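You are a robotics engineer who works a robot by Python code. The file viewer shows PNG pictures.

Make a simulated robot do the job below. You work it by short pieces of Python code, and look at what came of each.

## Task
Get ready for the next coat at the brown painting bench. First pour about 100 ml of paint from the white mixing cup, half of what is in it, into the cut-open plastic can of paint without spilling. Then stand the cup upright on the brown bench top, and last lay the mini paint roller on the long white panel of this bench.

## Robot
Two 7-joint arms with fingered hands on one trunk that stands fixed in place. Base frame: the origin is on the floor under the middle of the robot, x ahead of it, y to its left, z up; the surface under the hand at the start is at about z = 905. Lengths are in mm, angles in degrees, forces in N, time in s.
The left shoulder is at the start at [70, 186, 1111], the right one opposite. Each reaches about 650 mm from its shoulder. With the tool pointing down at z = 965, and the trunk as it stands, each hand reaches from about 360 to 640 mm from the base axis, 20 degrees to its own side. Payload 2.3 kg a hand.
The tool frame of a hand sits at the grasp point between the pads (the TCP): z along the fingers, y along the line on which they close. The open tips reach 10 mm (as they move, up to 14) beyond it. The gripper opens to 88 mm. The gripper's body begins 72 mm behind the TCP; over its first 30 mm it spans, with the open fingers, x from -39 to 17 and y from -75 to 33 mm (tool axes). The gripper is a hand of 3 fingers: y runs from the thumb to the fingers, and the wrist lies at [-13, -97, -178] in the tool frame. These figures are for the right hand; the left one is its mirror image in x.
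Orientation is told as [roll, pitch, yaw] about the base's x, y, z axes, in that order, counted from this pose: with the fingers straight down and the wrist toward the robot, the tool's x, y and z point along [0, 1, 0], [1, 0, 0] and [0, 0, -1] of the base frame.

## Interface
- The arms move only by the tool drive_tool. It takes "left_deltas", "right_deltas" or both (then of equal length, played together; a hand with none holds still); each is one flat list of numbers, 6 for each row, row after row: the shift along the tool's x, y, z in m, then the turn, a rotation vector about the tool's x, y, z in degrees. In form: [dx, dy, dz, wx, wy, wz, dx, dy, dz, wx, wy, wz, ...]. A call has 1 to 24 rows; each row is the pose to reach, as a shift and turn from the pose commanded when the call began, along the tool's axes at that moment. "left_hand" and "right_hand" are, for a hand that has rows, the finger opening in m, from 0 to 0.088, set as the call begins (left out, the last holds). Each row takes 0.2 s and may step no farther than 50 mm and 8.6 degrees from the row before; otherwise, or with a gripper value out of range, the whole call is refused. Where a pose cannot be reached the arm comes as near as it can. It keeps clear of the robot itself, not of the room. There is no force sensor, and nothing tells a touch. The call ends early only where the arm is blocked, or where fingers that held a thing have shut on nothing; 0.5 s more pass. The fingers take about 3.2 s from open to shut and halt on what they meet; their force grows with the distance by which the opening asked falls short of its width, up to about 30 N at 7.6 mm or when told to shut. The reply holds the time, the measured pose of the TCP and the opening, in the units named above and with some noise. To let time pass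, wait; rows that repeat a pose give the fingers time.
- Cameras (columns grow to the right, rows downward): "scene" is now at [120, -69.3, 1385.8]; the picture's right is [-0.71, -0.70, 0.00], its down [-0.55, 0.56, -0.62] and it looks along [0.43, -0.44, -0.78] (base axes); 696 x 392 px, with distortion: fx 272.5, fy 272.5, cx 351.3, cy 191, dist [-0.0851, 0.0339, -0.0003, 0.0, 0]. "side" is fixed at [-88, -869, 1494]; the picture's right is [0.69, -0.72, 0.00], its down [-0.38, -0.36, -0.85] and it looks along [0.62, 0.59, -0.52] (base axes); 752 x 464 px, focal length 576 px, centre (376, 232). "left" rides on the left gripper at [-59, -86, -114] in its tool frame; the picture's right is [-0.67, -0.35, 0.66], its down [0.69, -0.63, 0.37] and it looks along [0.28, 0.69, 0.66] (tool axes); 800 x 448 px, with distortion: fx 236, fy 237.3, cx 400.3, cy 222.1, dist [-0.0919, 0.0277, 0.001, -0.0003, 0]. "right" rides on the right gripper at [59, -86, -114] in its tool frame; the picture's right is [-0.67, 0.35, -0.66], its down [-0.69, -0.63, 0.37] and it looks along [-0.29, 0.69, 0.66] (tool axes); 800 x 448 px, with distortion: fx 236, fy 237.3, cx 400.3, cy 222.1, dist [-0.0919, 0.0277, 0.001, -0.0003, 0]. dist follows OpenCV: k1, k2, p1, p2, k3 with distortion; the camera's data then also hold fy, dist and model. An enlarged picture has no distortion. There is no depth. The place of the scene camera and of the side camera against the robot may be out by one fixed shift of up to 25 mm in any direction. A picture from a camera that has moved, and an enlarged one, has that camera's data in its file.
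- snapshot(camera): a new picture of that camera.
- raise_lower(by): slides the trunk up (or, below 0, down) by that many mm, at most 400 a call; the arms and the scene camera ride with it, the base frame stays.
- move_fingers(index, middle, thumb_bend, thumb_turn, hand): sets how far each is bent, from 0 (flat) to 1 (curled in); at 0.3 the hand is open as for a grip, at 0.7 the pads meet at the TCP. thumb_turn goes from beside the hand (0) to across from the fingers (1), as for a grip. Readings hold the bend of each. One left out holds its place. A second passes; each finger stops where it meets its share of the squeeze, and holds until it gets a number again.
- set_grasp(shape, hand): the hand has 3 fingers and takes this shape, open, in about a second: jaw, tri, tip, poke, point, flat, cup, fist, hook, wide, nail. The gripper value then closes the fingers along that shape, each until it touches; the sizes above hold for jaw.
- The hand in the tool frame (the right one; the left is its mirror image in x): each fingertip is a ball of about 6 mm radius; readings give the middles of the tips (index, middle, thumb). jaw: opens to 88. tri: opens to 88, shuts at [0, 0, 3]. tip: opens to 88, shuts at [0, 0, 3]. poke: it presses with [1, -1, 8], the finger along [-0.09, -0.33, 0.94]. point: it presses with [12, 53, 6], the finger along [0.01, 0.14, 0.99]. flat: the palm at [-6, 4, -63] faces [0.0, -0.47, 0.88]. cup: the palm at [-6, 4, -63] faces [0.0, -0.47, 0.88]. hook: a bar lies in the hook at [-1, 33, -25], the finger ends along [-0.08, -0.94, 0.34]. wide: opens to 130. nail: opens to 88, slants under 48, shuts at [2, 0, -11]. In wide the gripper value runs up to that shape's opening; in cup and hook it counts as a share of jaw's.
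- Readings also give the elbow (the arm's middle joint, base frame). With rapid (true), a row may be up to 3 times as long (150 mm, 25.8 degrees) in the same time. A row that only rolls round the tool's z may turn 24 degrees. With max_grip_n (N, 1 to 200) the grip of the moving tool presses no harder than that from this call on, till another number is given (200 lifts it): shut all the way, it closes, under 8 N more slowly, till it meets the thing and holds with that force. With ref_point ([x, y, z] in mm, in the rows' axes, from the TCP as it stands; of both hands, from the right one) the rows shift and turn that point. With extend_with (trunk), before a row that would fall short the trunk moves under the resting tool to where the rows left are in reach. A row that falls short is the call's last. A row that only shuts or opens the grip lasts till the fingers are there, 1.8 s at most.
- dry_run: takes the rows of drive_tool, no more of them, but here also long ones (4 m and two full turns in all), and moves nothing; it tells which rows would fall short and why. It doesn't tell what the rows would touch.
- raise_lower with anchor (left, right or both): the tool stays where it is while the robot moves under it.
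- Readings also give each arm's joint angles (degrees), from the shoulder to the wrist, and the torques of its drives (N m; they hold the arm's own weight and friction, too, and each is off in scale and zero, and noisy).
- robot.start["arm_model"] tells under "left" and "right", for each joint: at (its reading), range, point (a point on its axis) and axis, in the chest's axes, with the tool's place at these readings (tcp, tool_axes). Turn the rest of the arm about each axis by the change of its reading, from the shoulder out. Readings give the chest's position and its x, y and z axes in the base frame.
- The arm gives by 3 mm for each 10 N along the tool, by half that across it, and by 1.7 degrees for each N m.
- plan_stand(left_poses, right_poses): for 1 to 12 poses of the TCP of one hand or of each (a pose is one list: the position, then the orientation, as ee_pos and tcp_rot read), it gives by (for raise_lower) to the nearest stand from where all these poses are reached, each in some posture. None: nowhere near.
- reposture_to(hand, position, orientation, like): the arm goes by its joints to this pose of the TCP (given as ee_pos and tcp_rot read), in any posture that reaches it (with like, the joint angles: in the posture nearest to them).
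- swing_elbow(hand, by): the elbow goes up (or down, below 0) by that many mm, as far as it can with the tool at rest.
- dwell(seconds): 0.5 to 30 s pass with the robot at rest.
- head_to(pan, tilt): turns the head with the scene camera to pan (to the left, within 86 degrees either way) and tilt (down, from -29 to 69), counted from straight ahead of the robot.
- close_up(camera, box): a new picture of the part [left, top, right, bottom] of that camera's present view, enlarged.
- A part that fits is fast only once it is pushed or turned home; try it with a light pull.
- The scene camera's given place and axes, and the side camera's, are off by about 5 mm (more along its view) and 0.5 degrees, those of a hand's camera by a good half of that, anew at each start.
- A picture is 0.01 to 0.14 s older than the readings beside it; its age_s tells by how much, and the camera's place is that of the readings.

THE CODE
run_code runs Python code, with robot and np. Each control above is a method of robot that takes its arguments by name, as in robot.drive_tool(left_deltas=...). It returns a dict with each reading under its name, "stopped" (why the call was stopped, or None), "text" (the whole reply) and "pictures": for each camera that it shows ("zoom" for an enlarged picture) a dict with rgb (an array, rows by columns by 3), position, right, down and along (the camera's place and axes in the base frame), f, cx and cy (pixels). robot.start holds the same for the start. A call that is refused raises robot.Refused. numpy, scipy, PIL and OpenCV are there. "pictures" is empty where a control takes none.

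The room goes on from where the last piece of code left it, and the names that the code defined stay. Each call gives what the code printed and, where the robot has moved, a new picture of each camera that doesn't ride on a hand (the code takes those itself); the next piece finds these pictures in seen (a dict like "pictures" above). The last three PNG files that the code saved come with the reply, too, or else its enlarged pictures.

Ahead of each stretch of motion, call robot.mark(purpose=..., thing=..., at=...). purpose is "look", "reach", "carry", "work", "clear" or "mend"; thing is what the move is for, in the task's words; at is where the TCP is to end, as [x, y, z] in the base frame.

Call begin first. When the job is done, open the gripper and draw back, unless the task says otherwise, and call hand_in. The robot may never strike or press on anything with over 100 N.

Request:
begin()

```text
The code runs in /workdir/runs/start0.
clock: 0.0
left_ee_pos: [365.3, -34.1, 1201.9]
left_tcp_rot: [0.1, 0.1, 0.0]
left_gripper_width: 87.5
left_shape: jaw
left_bend: [0.3, 0.3, 0.3, 0.97]
left_fingertips: [[-5.3, 48.8, 2.4], [9.2, 49.0, 3.0], [0.4, -50.7, 0.7]]
left_joint angles: [148.6, 0.6, 83.2, 68.3, 112.3, 92.0, -113.2]
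left_joint torques: [4.36, 1.97, 1.41, -1.8, -0.28, -0.17, 0.02]
left_elbow: [192.2, 166.1, 1303.9]
right_ee_pos: [299.6, -343.7, 1218.1]
right_tcp_rot: [0.1, 0.1, -0.1]
right_gripper_width: 87.6
right_shape: jaw
right_bend: [0.3, 0.3, 0.3, 0.97]
right_fingertips: [[5.2, 49.0, 1.6], [-8.7, 50.7, 3.1], [0.2, -50.2, 0.7]]
right_joint angles: [158.2, -12.3, -87.1, 84.9, -119.9, 96.3, 106.5]
right_joint torques: [2.75, -1.62, -0.95, -2.07, 0.36, -0.08, 0.05]
right_elbow: [156.7, -160.7, 1318.8]
trunk travel left (down, up): [-669.0, 171.0]
chest position: [4.4, -2.4, 1111.1]
chest axes: [[1.0, 0.0, -0.0034], [0.0, 1.0, 0.0018], [0.0034, -0.0018, 1.0]]
head pan, tilt: [-45.6, 51.5]
at 0 s; pictures: scene, side
```

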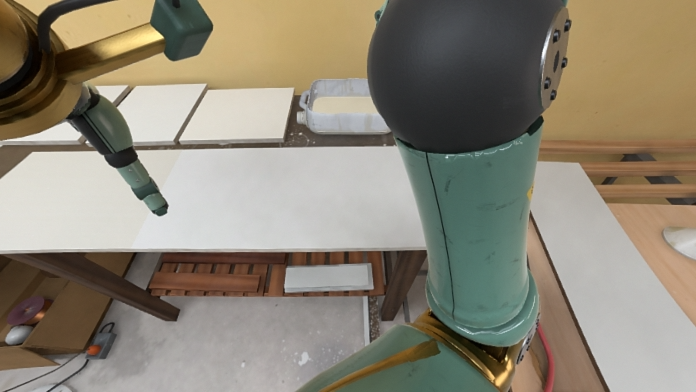

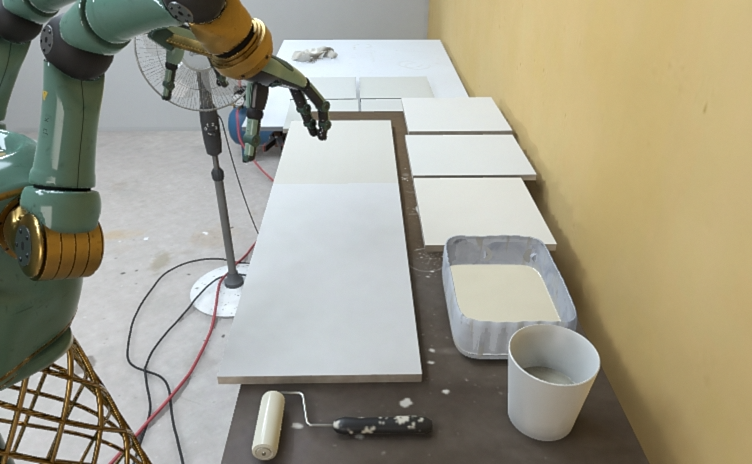

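```python
import json
from PIL import Image
s=robot.start
print(s.keys())
for k,v in s['pictures'].items():
    print(k,{a:b for a,b in v.items() if a!='rgb'})
print(json.dumps(s['arm_model'])[:5000])
z1=robot.close_up(camera='side',box=[420,220,640,460])
z2=robot.close_up(camera='side',box=[220,340,460,464])
print(z1['text']); print(z2['text'])
print({a:b for a,b in z1['pictures']['zoom'].items() if a!='rgb'}, z1['pictures']['zoom']['rgb'].shape)
```

```text
dict_keys(['stopped', 'text', 'clock', 'left_ee_pos', 'left_tcp_rot', 'left_gripper_width', 'left_shape', 'left_bend', 'left_fingertips', 'left_joint angles', 'left_joint torques', 'left_elbow', 'right_ee_pos', 'right_tcp_rot', 'right_gripper_width', 'right_shape', 'right_bend', 'right_fingertips', 'right_joint angles', 'right_joint torques', 'right_elbow', 'trunk travel left (down, up)', 'chest position', 'chest axes', 'head pan, tilt', 'pictures', 'arm_model'])
scene {'position': array([ 120. ,  -69.3, 1385.8]), 'right': array([-0.715 , -0.6992,  0.0012]), 'down': array([-0.5492,  0.5605, -0.6198]), 'along': array([ 0.4327, -0.4438, -0.7847]), 'f': 272.5, 'cx': 351.3, 'cy': 191.0, 'fy': 272.5, 'dist': array([-0.0851,  0.0339, -0.0003,  0.    ,  0.    ]), 'model': 'radial', 'age_s': 0.03}
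right {'position': array([ 213.9, -285.4, 1333.9]), 'right': array([ 0.3503, -0.6698,  0.6548]), 'down': array([-0.6298, -0.6859, -0.3647]), 'along': array([ 0.6934, -0.2846, -0.662 ]), 'f': 236.0, 'cx': 400.3, 'cy': 222.1, 'fy': 237.3, 'dist': array([-0.0919,  0.0277,  0.001 , -0.0003,  0.    ]), 'model': 'radial', 'age_s': 0.051}
left {'position': array([ 278.5,  -92.5, 1316.4]), 'right': array([-0.3487, -0.6703, -0.6551]), 'down': array([-0.6312,  0.6846, -0.3645]), 'along': array([ 0.6927,  0.2864, -0.6619]), 'f': 236.0, 'cx': 400.3, 'cy': 222.1, 'fy': 237.3, 'dist': array([-0.0919,  0.0277,  0.001 , -0.0003,  0.    ]), 'model': 'radial', 'age_s': 0.036}
side {'position': array([ -88., -869., 1494.]), 'right': array([ 0.69  , -0.7238,  0.    ]), 'down': array([-0.3784, -0.3608, -0.8524]), 'along': array([ 0.617 ,  0.5882, -0.5228]), 'f': 576.3, 'cx': 376.0, 'cy': 232.0, 'age_s': 0.046}
{"left": {"at": [148.57, 0.62, 83.17, 68.27, 112.29, 92.04, -113.21], "range": [[-66.0, 170.0], [-23.0, 147.0], [-147.0, 147.0], [2.0, 144.0], [-164.0, 164.0], [-115.0, 115.0], [-172.0, 172.0]], "point": [[66.2, 134.2, -0.3], [66.2, 187.9, -0.4], [101.8, 188.8, 58.3], [187.3, 167.9, 194.1], [217.2, 114.6, 231.0], [259.1, -17.2, 269.7], [292.5, -17.3, 226.0]], "axis": [[0.0, -1.0, 0.0018], [-0.8551, 0.0009, 0.5185], [-0.5185, -0.0124, -0.855], [0.8483, 0.118, -0.5162], [-0.2917, 0.9178, -0.2695], [0.7307, 0.3956, 0.5564], [-0.6065, 0.002, 0.7951]], "slides": [false, false, false, false, false, false, false], "tcp": [357.0, -30.3, 92.5], "tool_axes": [[0.0, 1.0, -0.0025], [1.0, 0.0, 0.0059], [0.0059, -0.0025, -1.0]]}, "right": {"at": [158.15, -12.34, -87.08, 84.89, -119.91, 96.33, 106.51], "range": [[-66.0, 170.0], [-23.0, 147.0], [-147.0, 147.0], [2.0, 144.0], [-164.0, 164.0], [-115.0,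 115.0], [-172.0, 172.0]], "point": [[66.2, -130.2, 0.2], [66.2, -184.0, 0.3], [91.0, -169.2, 62.6], [151.6, -157.2, 212.1], [170.3, -214.6, 250.2], [192.9, -351.4, 287.7], [226.2, -351.5, 244.0]], "axis": [[0.0, -1.0, 0.0018], [0.9295, -0.0007, -0.3689], [0.3604, 0.2153, 0.9076], [0.9242, 0.0491, -0.3787], [0.1576, -0.9523, 0.2613], [0.7624, 0.2855, 0.5807], [0.6064, -0.002, -0.7951]], "slides": [false, false, false, false, false, false, false], "tcp": [290.8, -339.1, 110.5], "tool_axes": [[0.0001, 1.0, -0.0024], [1.0, -0.0001, 0.0058], [0.0058, -0.0024, -1.0]]}}
1.93 times; it has an f, cx and cy of its own
3.13 times; it has an f, cx and cy of its own
{'position': array([ -88., -869., 1494.]), 'right': array([ 0.69  , -0.7238,  0.    ]), 'down': array([-0.3784, -0.3608, -0.8524]), 'along': array([ 0.617 ,  0.5882, -0.5228]), 'f': 1114.3, 'cx': 78.3, 'cy': 23.2, 'age_s': 0.046} (464, 752, 3)
at 0 s; pictures: 002_zoom.png, 003_zoom.png
```

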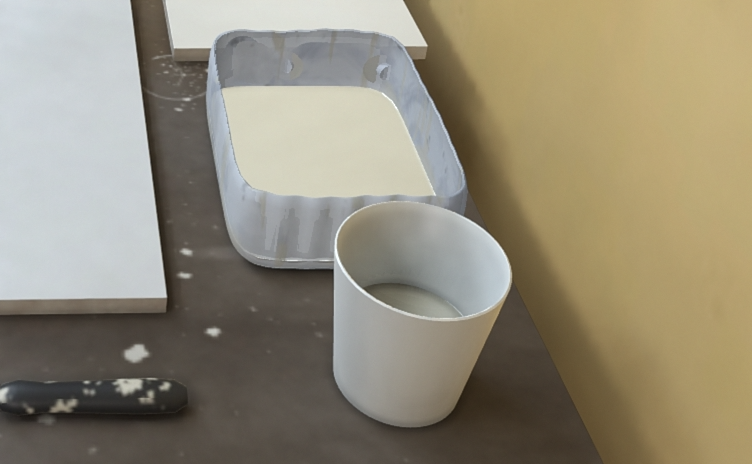

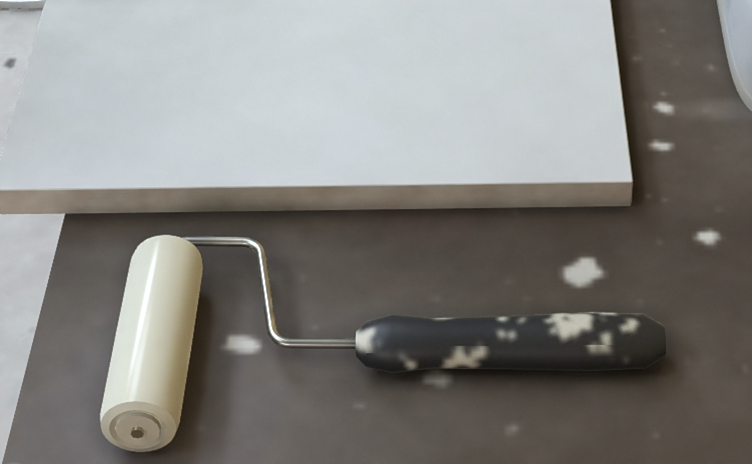

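```python
import cv2
from scipy.spatial.transform import Rotation as Rot
def save(p,name,scale=1):
    im=Image.fromarray(p['rgb'] if isinstance(p,dict) else p)
    if scale!=1: im=im.resize((int(im.width*scale),int(im.height*scale)),Image.LANCZOS)
    im.save(name)
def ray(p,u,v):
    fy=p.get('fy',p['f'])
    if p.get('dist') is not None:
        K=np.array([[p['f'],0,p['cx']],[0,fy,p['cy']],[0,0,1]])
        xy=cv2.undistortPointsIter(np.array([[[u,v]]],float),K,np.array(p['dist'],float),None,None,(3,100,1e-9))[0,0]
    else: xy=[(u-p['cx'])/p['f'],(v-p['cy'])/fy]
    d=np.array(p['right'])*xy[0]+np.array(p['down'])*xy[1]+np.array(p['along'])
    return np.array(p['position'],float),d/np.linalg.norm(d)
def onz(p,u,v,z):
    o,d=ray(p,u,v); return o+d*(z-o[2])/d[2]
def proj(p,P):
    P=np.atleast_2d(np.array(P,float))-p['position']
    x=P@p['right'];y=P@p['down'];z=P@p['along']
    x=x/z;y=y/z
    if p.get('dist') is not None:
        k1,k2,p1,p2,k3=p['dist'];r2=x*x+y*y;f=1+k1*r2+k2*r2**2+k3*r2**3
        x,y=x*f+2*p1*x*y+p2*(r2+2*x*x),y*f+p1*(r2+2*y*y)+2*p2*x*y
    return np.stack([x*p['f']+p['cx'],y*p.get('fy',p['f'])+p['cy']],1)
def tri(rays):
    A=np.zeros((3,3));b=np.zeros(3)
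    for o,d in rays:
        M=np.eye(3)-np.outer(d,d);A+=M;b+=M@o
    X=np.linalg.solve(A,b)
    return X,[np.linalg.norm(np.cross(X-o,d)) for o,d in rays]
np.set_printoptions(precision=1,suppress=True)
P0=s['pictures']
save(P0['right'],'r.png',1.5);save(P0['left'],'l.png',1.5);save(P0['scene'],'sc.png',1.7)
```

```text
at 0 s; pictures: r.png, l.png, sc.png
```

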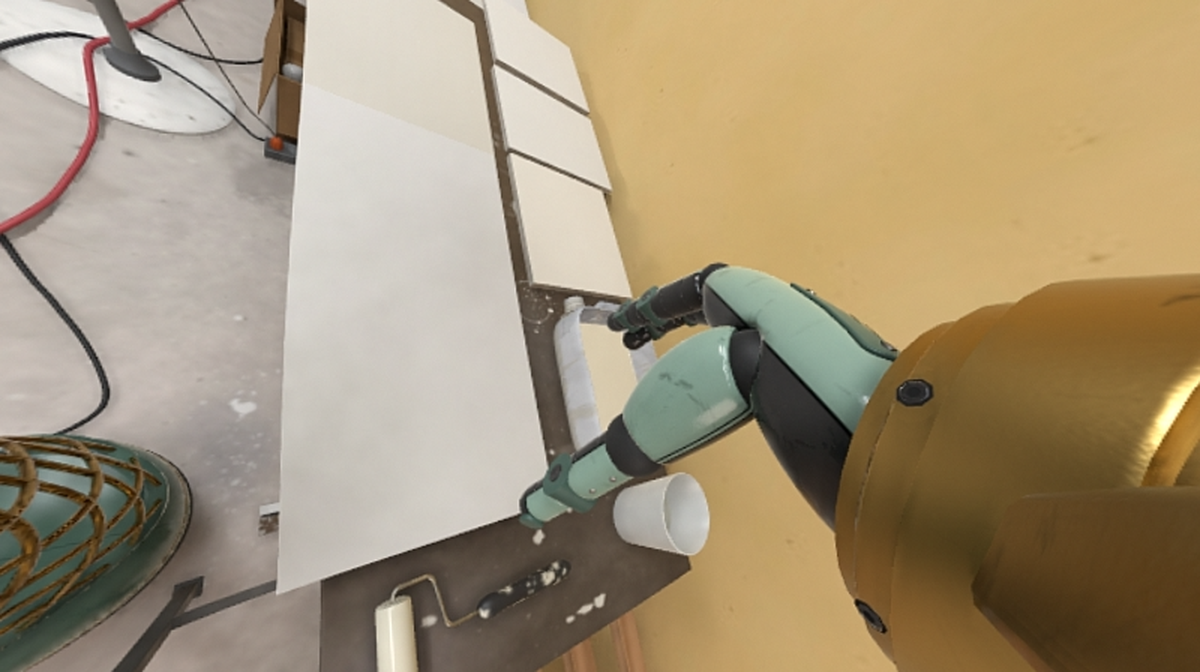

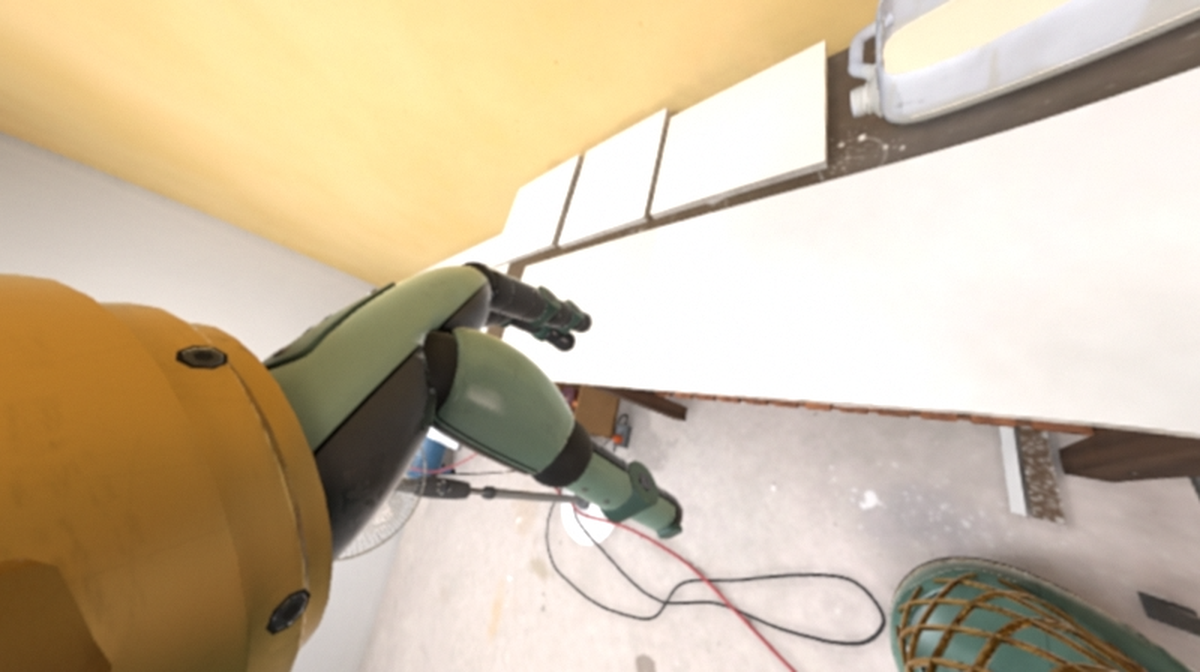

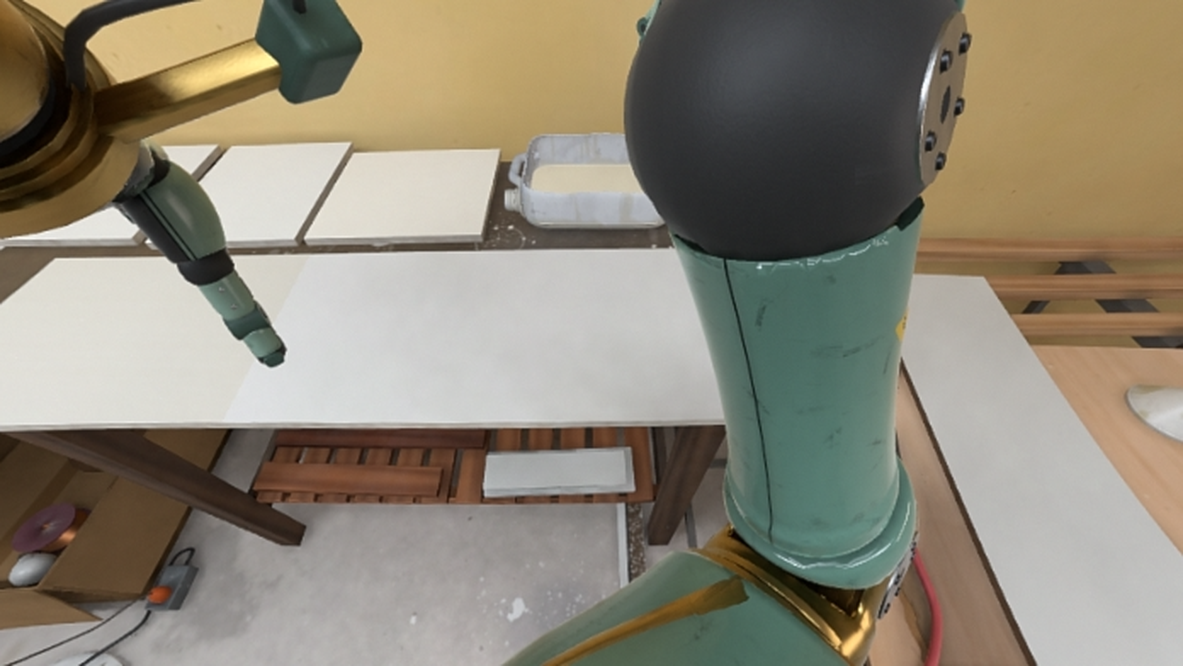

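```python
zr1=robot.close_up(camera='right',box=[390,295,500,385])['pictures']['zoom']
zr2=robot.close_up(camera='right',box=[170,320,400,448])['pictures']['zoom']
zs1=robot.close_up(camera='side',box=[490,315,620,450])['pictures']['zoom']
for z in (zr1,zr2,zs1): print({a:b for a,b in z.items() if a!='rgb'},z['rgb'].shape)
save(zr1,'a.png',1.5);save(zr2,'b.png',1.5);save(zs1,'c.png',2)
```

```text
{'position': array([ 213.9, -285.4, 1333.9]), 'right': array([ 0.4, -0.7,  0.7]), 'down': array([-0.6, -0.7, -0.4]), 'along': array([ 0.7, -0.3, -0.7]), 'f': 1086.3, 'cx': 182.5, 'cy': -336.7, 'age_s': 0.051} (448, 800, 3)
{'position': array([ 213.9, -285.4, 1333.9]), 'right': array([ 0.4, -0.7,  0.7]), 'down': array([-0.6, -0.7, -0.4]), 'along': array([ 0.7, -0.3, -0.7]), 'f': 740.7, 'cx': 790.6, 'cy': -309.9, 'age_s': 0.051} (448, 800, 3)
{'position': array([ -88., -869., 1494.]), 'right': array([ 0.7, -0.7,  0. ]), 'down': array([-0.4, -0.4, -0.9]), 'along': array([ 0.6,  0.6, -0.5]), 'f': 1980.9, 'cx': -239.2, 'cy': -285.3, 'age_s': 0.046} (464, 752, 3)
at 0 s; pictures: a.png, b.png, c.png
```

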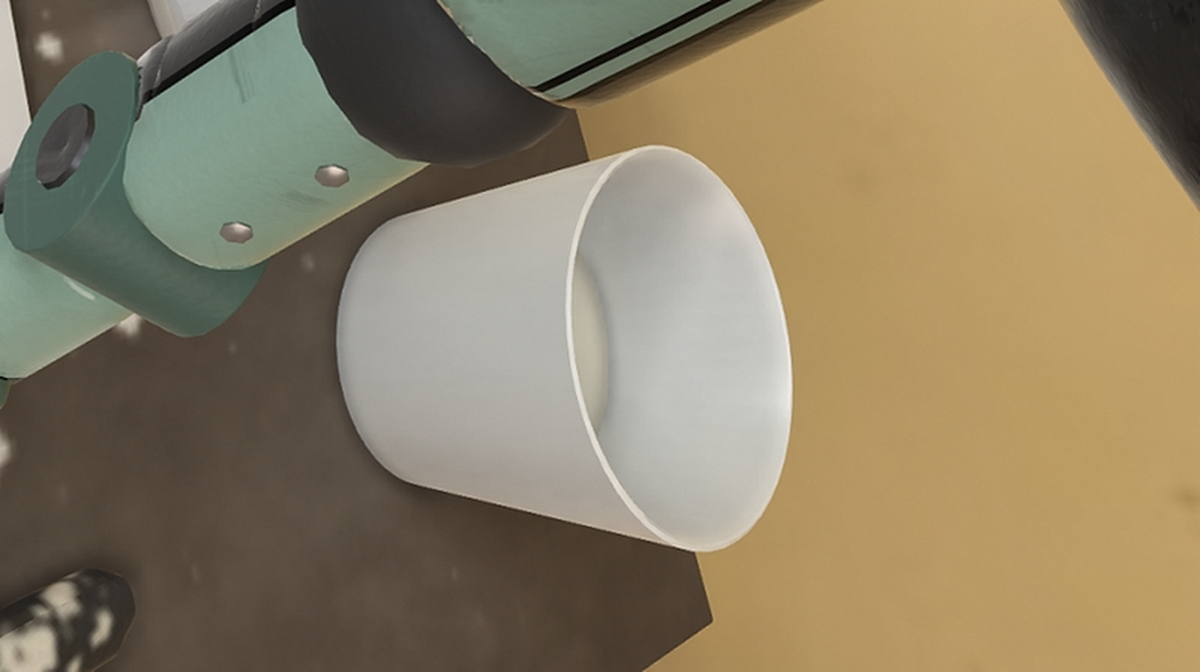

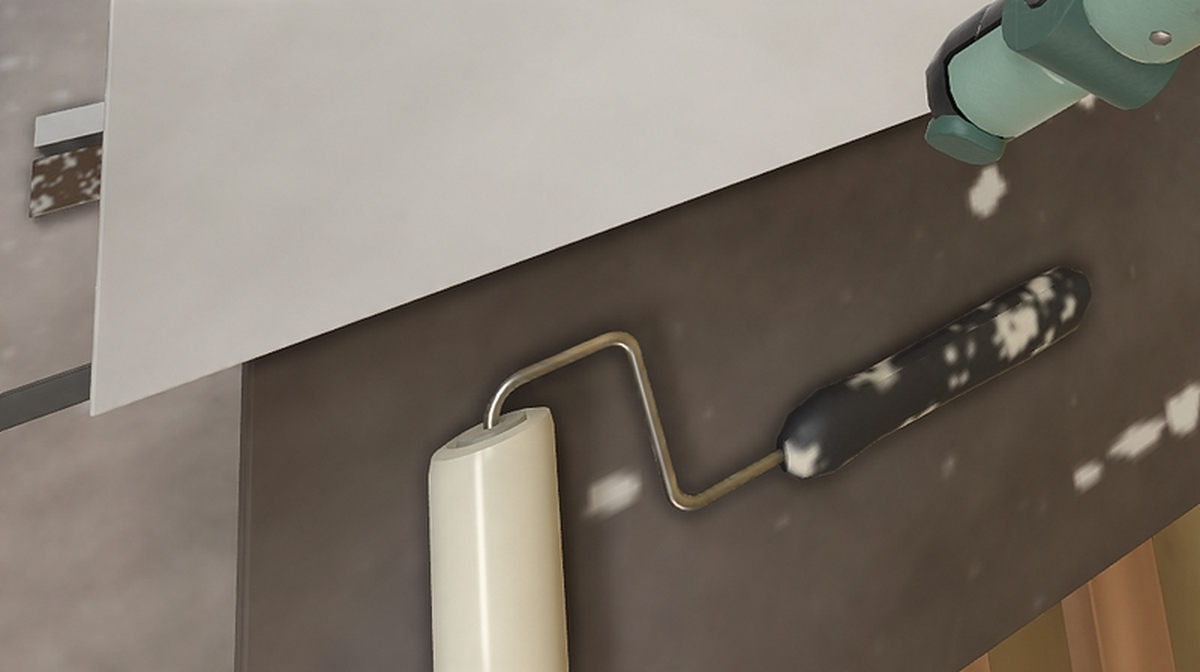

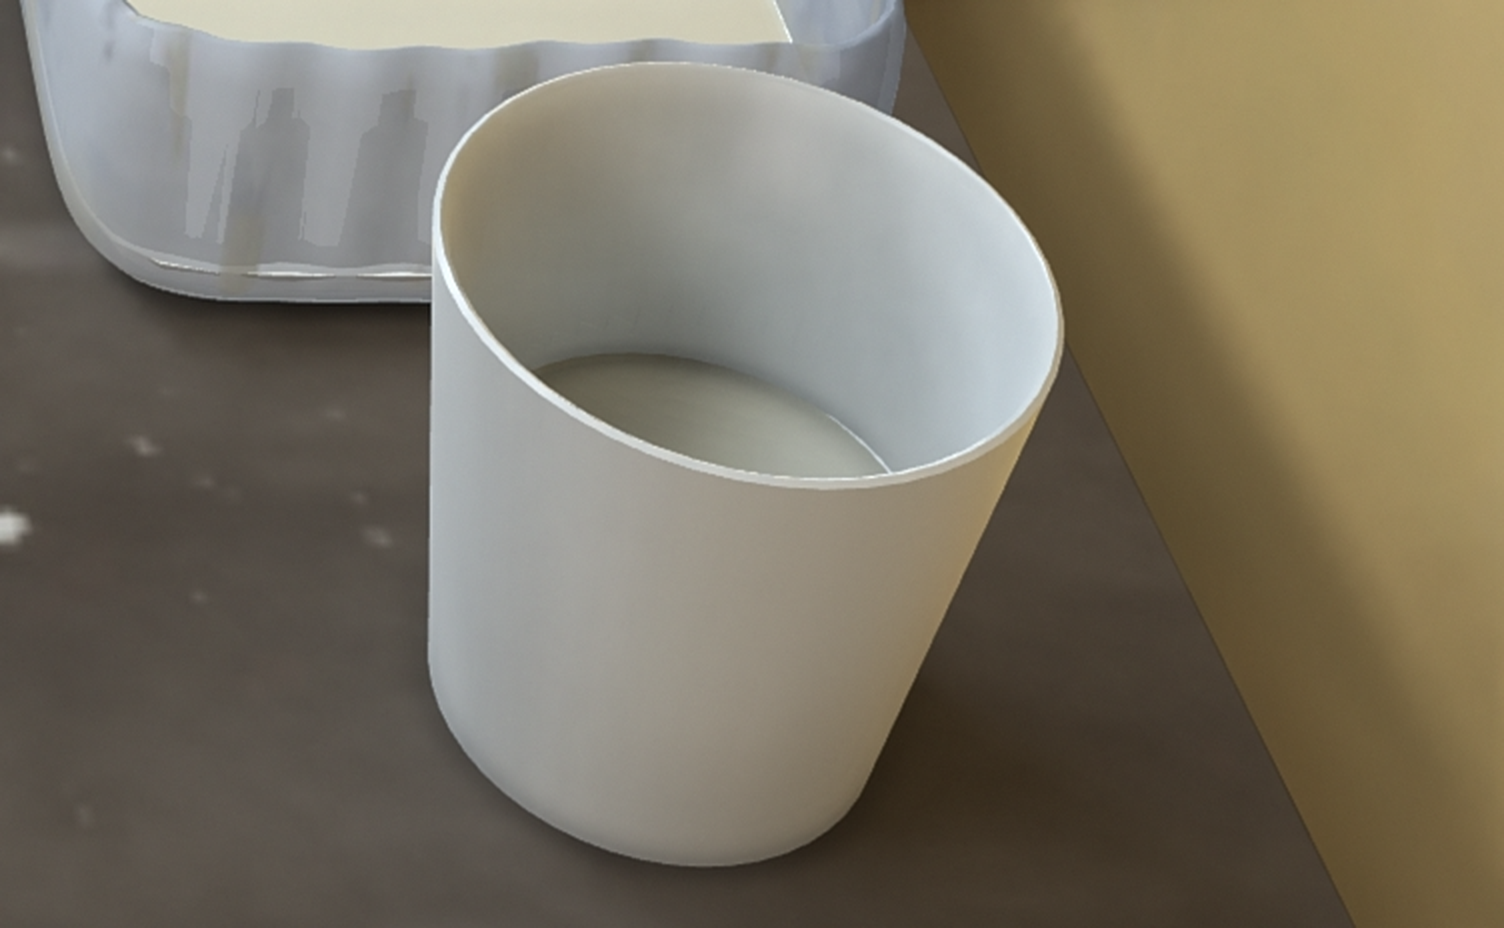

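```python
Z1=z1['pictures']['zoom'];Z2=z2['pictures']['zoom']
S=P0['side'];Rr=P0['right'];L=P0['left'];SC=P0['scene']
pts={'spot1':[(Z2,583,272),(zr2,986/1.5,192/1.5)],
'spot2':[(Z2,243,344),(zr2,613/1.5,493/1.5)],
'panelNL':[(S,217,376.5),(zr2,91/1.5,414/1.5)],
'wirebend':[(Z2,278,342),(zr2,684/1.5,503/1.5)],
'wirebend2':[(Z2,257,243),(zr2,625/1.5,338/1.5)],
'handlefront':[(Z2,356,343),(zr2,783/1.5,457/1.5)],
'handleend':[(Z2,666,341),(zr2,1088/1.5,285/1.5)],
'smallA':[(S,424,245),(Rr,531/1.5,282/1.5),(L,827/1.5,163/1.5),(SC,483/1.7,233/1.7)],
'smallB':[(S,556,243),(Rr,632/1.5,296/1.5),(L,825/1.5,41/1.5),(SC,500/1.7,149/1.7)]}
for k,v in pts.items():
    X,e=tri([ray(*a) for a in v]);print(k,X,np.array(e),[onz(*a,905) for a in v])
def Rm(rot): 
    return Rot.from_euler('xyz',rot,degrees=True).as_matrix()@np.array([[0,1,0],[1,0,0],[0,0,-1.]])
def tips(r,h='right'):
    return np.array(r[h+'_ee_pos'])+np.array(r[h+'_fingertips'])@Rm(r[h+'_tcp_rot']).T
zf=robot.close_up(camera='side',box=[150,40,350,175])['pictures']['zoom']
from PIL import ImageDraw
def overlay(p,Ps,name,scale=2,col='red',r=2):
    im=Image.fromarray(p['rgb']).resize((int(p['rgb'].shape[1]*scale),int(p['rgb'].shape[0]*scale)),Image.LANCZOS);d=ImageDraw.Draw(im)
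    for u,v in proj(p,Ps):
        u=(u+.5)*scale-.5;v=(v+.5)*scale-.5
        d.ellipse([u-r,v-r,u+r,v+r],fill=col)
    im.save(name)
overlay(zf,np.vstack([tips(s),tips(s,'left')]),'a.png')
print(proj(zf,np.vstack([tips(s),tips(s,'left')]))*2)
```

```text
spot1 [ 324.8 -531.2  903.6] [0.7 0.7] [array([ 322.9, -532. ,  905. ]), array([ 325.1, -530.8,  905. ])]
spot2 [ 202.3 -457.8  904.6] [2. 2.] [array([ 200.2, -457.4,  905. ]), array([ 204. , -458.6,  905. ])]
panelNL [ 172.6 -327.4  920.6] [2.7 2.7] [array([ 177.3, -311.3,  905. ]), array([ 173.6, -330.3,  905. ])]
wirebend [ 207.5 -474.5  915.3] [2.2 2.2] [array([ 210.5, -466.9,  905. ]), array([ 209.4, -480.3,  905. ])]
wirebend2 [ 232.9 -430.9  918.3] [1.5 1.5] [array([ 238.7, -420.4,  905. ]), array([ 234.9, -436.4,  905. ])]
handlefront [ 227.8 -497.2  915.5] [1.5 1.5] [array([ 231.9, -490. ,  905. ]), array([ 229.5, -503.3,  905. ])]
handleend [ 315.5 -584.1  913.2] [1.9 1.9] [array([ 319. , -579.9,  905. ]), array([ 319.4, -591.1,  905. ])]
smallA [ 612.2 -320.2  925.3] [ 2.5  5.5  8.7 13. ] [array([ 635.6, -304.2,  905. ]), array([ 629.4, -316.4,  905. ]), array([ 625.4, -321.6,  905. ]), array([ 643.5, -346.9,  905. ])]
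smallB [ 789.7 -490.   922.2] [1.9 5.8 4.7 9.5] [array([ 813.7, -480.9,  905. ]), array([ 813.6, -492.3,  905. ]), array([ 808.3, -500.4,  905. ]), array([ 820.9, -518.7,  905. ])]
[[1167.4  665.5]
 [1225.2  691. ]
 [ 734.6  831.3]
 [ 560.8  328.3]
 [ 528.   317.7]
 [ 168.   413.6]]
at 0 s; pictures: a.png
```

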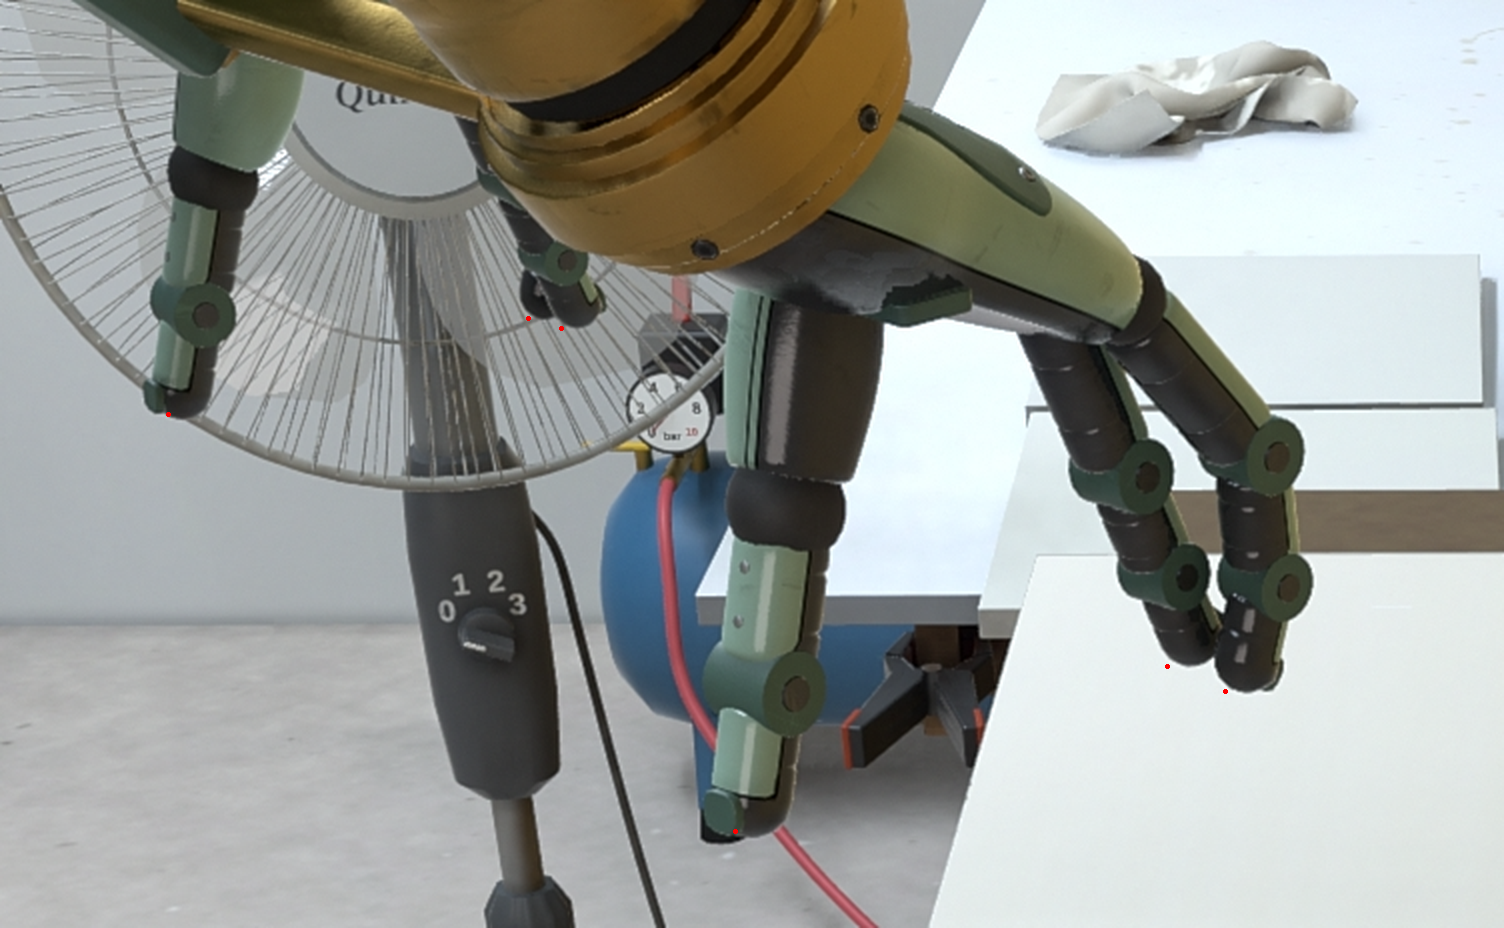

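```python
from scipy.optimize import least_squares
dS=-3.9*S['right']+5*S['down']
def fix(p,d=None):
    q=dict(p);q['position']=p['position']+(dS if d is None else d);return q
for k,v in pts.items():
    v2=[(fix(a[0]) if a[0]['position'][0]==-88 else a[0],a[1],a[2]) for a in v[:3]]
    X,e=tri([ray(*a) for a in v2]);print(k,X,np.array(e))
rim_s=np.array([(433,225),(445,165),(490,110),(560,76),(660,61),(780,75),(890,117),(980,177),(1040,245),(1063,325),(1045,398),(990,452),(900,483),(820,488),(720,476),(620,443),(530,388),(465,315)])/2
rim_r=np.array([(655,145),(610,168),(578,222),(566,300),(574,390),(600,462),(645,522),(705,552),(755,522),(785,450),(792,380),(782,295),(752,218),(705,165)])/1.5
def circfit(P):
    A=np.c_[2*P[:,:2],np.ones(len(P))];b=(P[:,:2]**2).sum(1);x=np.linalg.lstsq(A,b,rcond=None)[0]
    r=np.sqrt(x[2]+x[0]**2+x[1]**2);return x[:2],r,np.std(np.linalg.norm(P[:,:2]-x[:2],axis=1))
for z in range(1000,1040,5):
    print(z,circfit(np.array([onz(fix(zs1),u,v,z) for u,v in rim_s])),circfit(np.array([onz(zr1,u,v,z) for u,v in rim_r])))
bot_s=np.array([(432,690),(455,745),(510,797),(590,843),(700,866),(780,855),(840,822)])/2
bot_r=np.array([(375,232),(348,275),(337,340),(346,400),(375,455),(405,480)])/1.5
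for z in (900,905,910):
    print(z,circfit(np.array([onz(fix(zs1),u,v,z) for u,v in bot_s])),circfit(np.array([onz(zr1,u,v,z) for u,v in bot_r])))
```

```text
spot1 [ 322.7 -531.3  900.6] [3.7 3.7]
spot2 [ 199.9 -458.   901. ] [4.6 4.6]
panelNL [ 170.2 -326.9  915.8] [4.9 4.9]
wirebend [ 205.1 -474.8  911.8] [4.8 4.8]
wirebend2 [ 230.6 -431.   914.5] [4.2 4.2]
handlefront [ 225.4 -497.5  912.3] [4.3 4.3]
handleend [ 313.3 -584.2  910.5] [4.9 4.9]
smallA [ 616.8 -315.6  915.1] [2.1 2.  0.3]
smallB [ 793.  -487.4  915.9] [3.9 3.5 1.6]
1000 (array([ 430.9, -666.1]), np.float64(53.53982276496703), np.float64(0.22907050677733237)) (array([ 436.4, -679.3]), np.float64(53.96471017170594), np.float64(0.6507182155074268))
1005 (array([ 425.6, -668.1]), np.float64(52.99320577011459), np.float64(0.22673180213549665)) (array([ 433. , -673.4]), np.float64(53.156613283841395), np.float64(0.6409740074285426))
1010 (array([ 420.2, -670.2]), np.float64(52.446588775258775), np.float64(0.22439309749366063)) (array([ 429.7, -667.5]), np.float64(52.34851639597586), np.float64(0.6312297993496514))
1015 (array([ 414.9, -672.2]), np.float64(51.89997178040788), np.float64(0.22205439285182063)) (array([ 426.4, -661.6]), np.float64(51.54041950810759), np.float64(0.6214855912707696))
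1020 (array([ 409.5, -674.3]), np.float64(51.35335478555357), np.float64(0.2197156882099707)) (array([ 423. , -655.7]), np.float64(50.73232262025024), np.float64(0.611741383191898))
1025 (array([ 404.2, -676.4]), np.float64(50.80673779070547), np.float64(0.2173769835681203)) (array([ 419.7, -649.8]), np.float64(49.92422573237459), np.float64(0.6019971751130087))
1030 (array([ 398.9, -678.4]), np.float64(50.26012079585278), np.float64(0.2150382789262748)) (array([ 416.4, -643.9]), np.float64(49.11612884450937), np.float64(0.5922529670341217))
1035 (array([ 393.5, -680.5]), np.float64(49.713503801001195), np.float64(0.21269957428444736)) (array([ 413.1, -638. ]), np.float64(48.308031956640036), np.float64(0.5825087589552328))
900 (array([ 423.9, -668.5]), np.float64(41.61420818285869), np.float64(0.2543072537835821)) (array([ 431.7, -671.6]), np.float64(40.12998929452056), np.float64(0.1228802320409478))
905 (array([ 419.5, -670.1]), np.float64(41.26138872572684), np.float64(0.25215115010959077)) (array([ 429.2, -667.1]), np.float64(39.66755567738939), np.float64(0.12146423489826633))
910 (array([ 415.1, -671.8]), np.float64(40.90856926861644), np.float64(0.24999504643555695)) (array([ 426.7, -662.7]), np.float64(39.205122060256706), np.float64(0.12004823775561625))
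at 0 s; pictures: none, as the robot has not moved
```

```python
zc_s=robot.close_up(camera='side',box=[415,225,600,370])['pictures']['zoom']
zc_sc=robot.close_up(camera='scene',box=[270,65,400,150])['pictures']['zoom']
zc_r=robot.close_up(camera='right',box=[335,175,465,320])['pictures']['zoom']
save(zc_s,'a.png',2);save(zc_sc,'b.png',2);save(zc_r,'c.png',2)
```

```text
at 0 s; pictures: a.png, b.png, c.png
```

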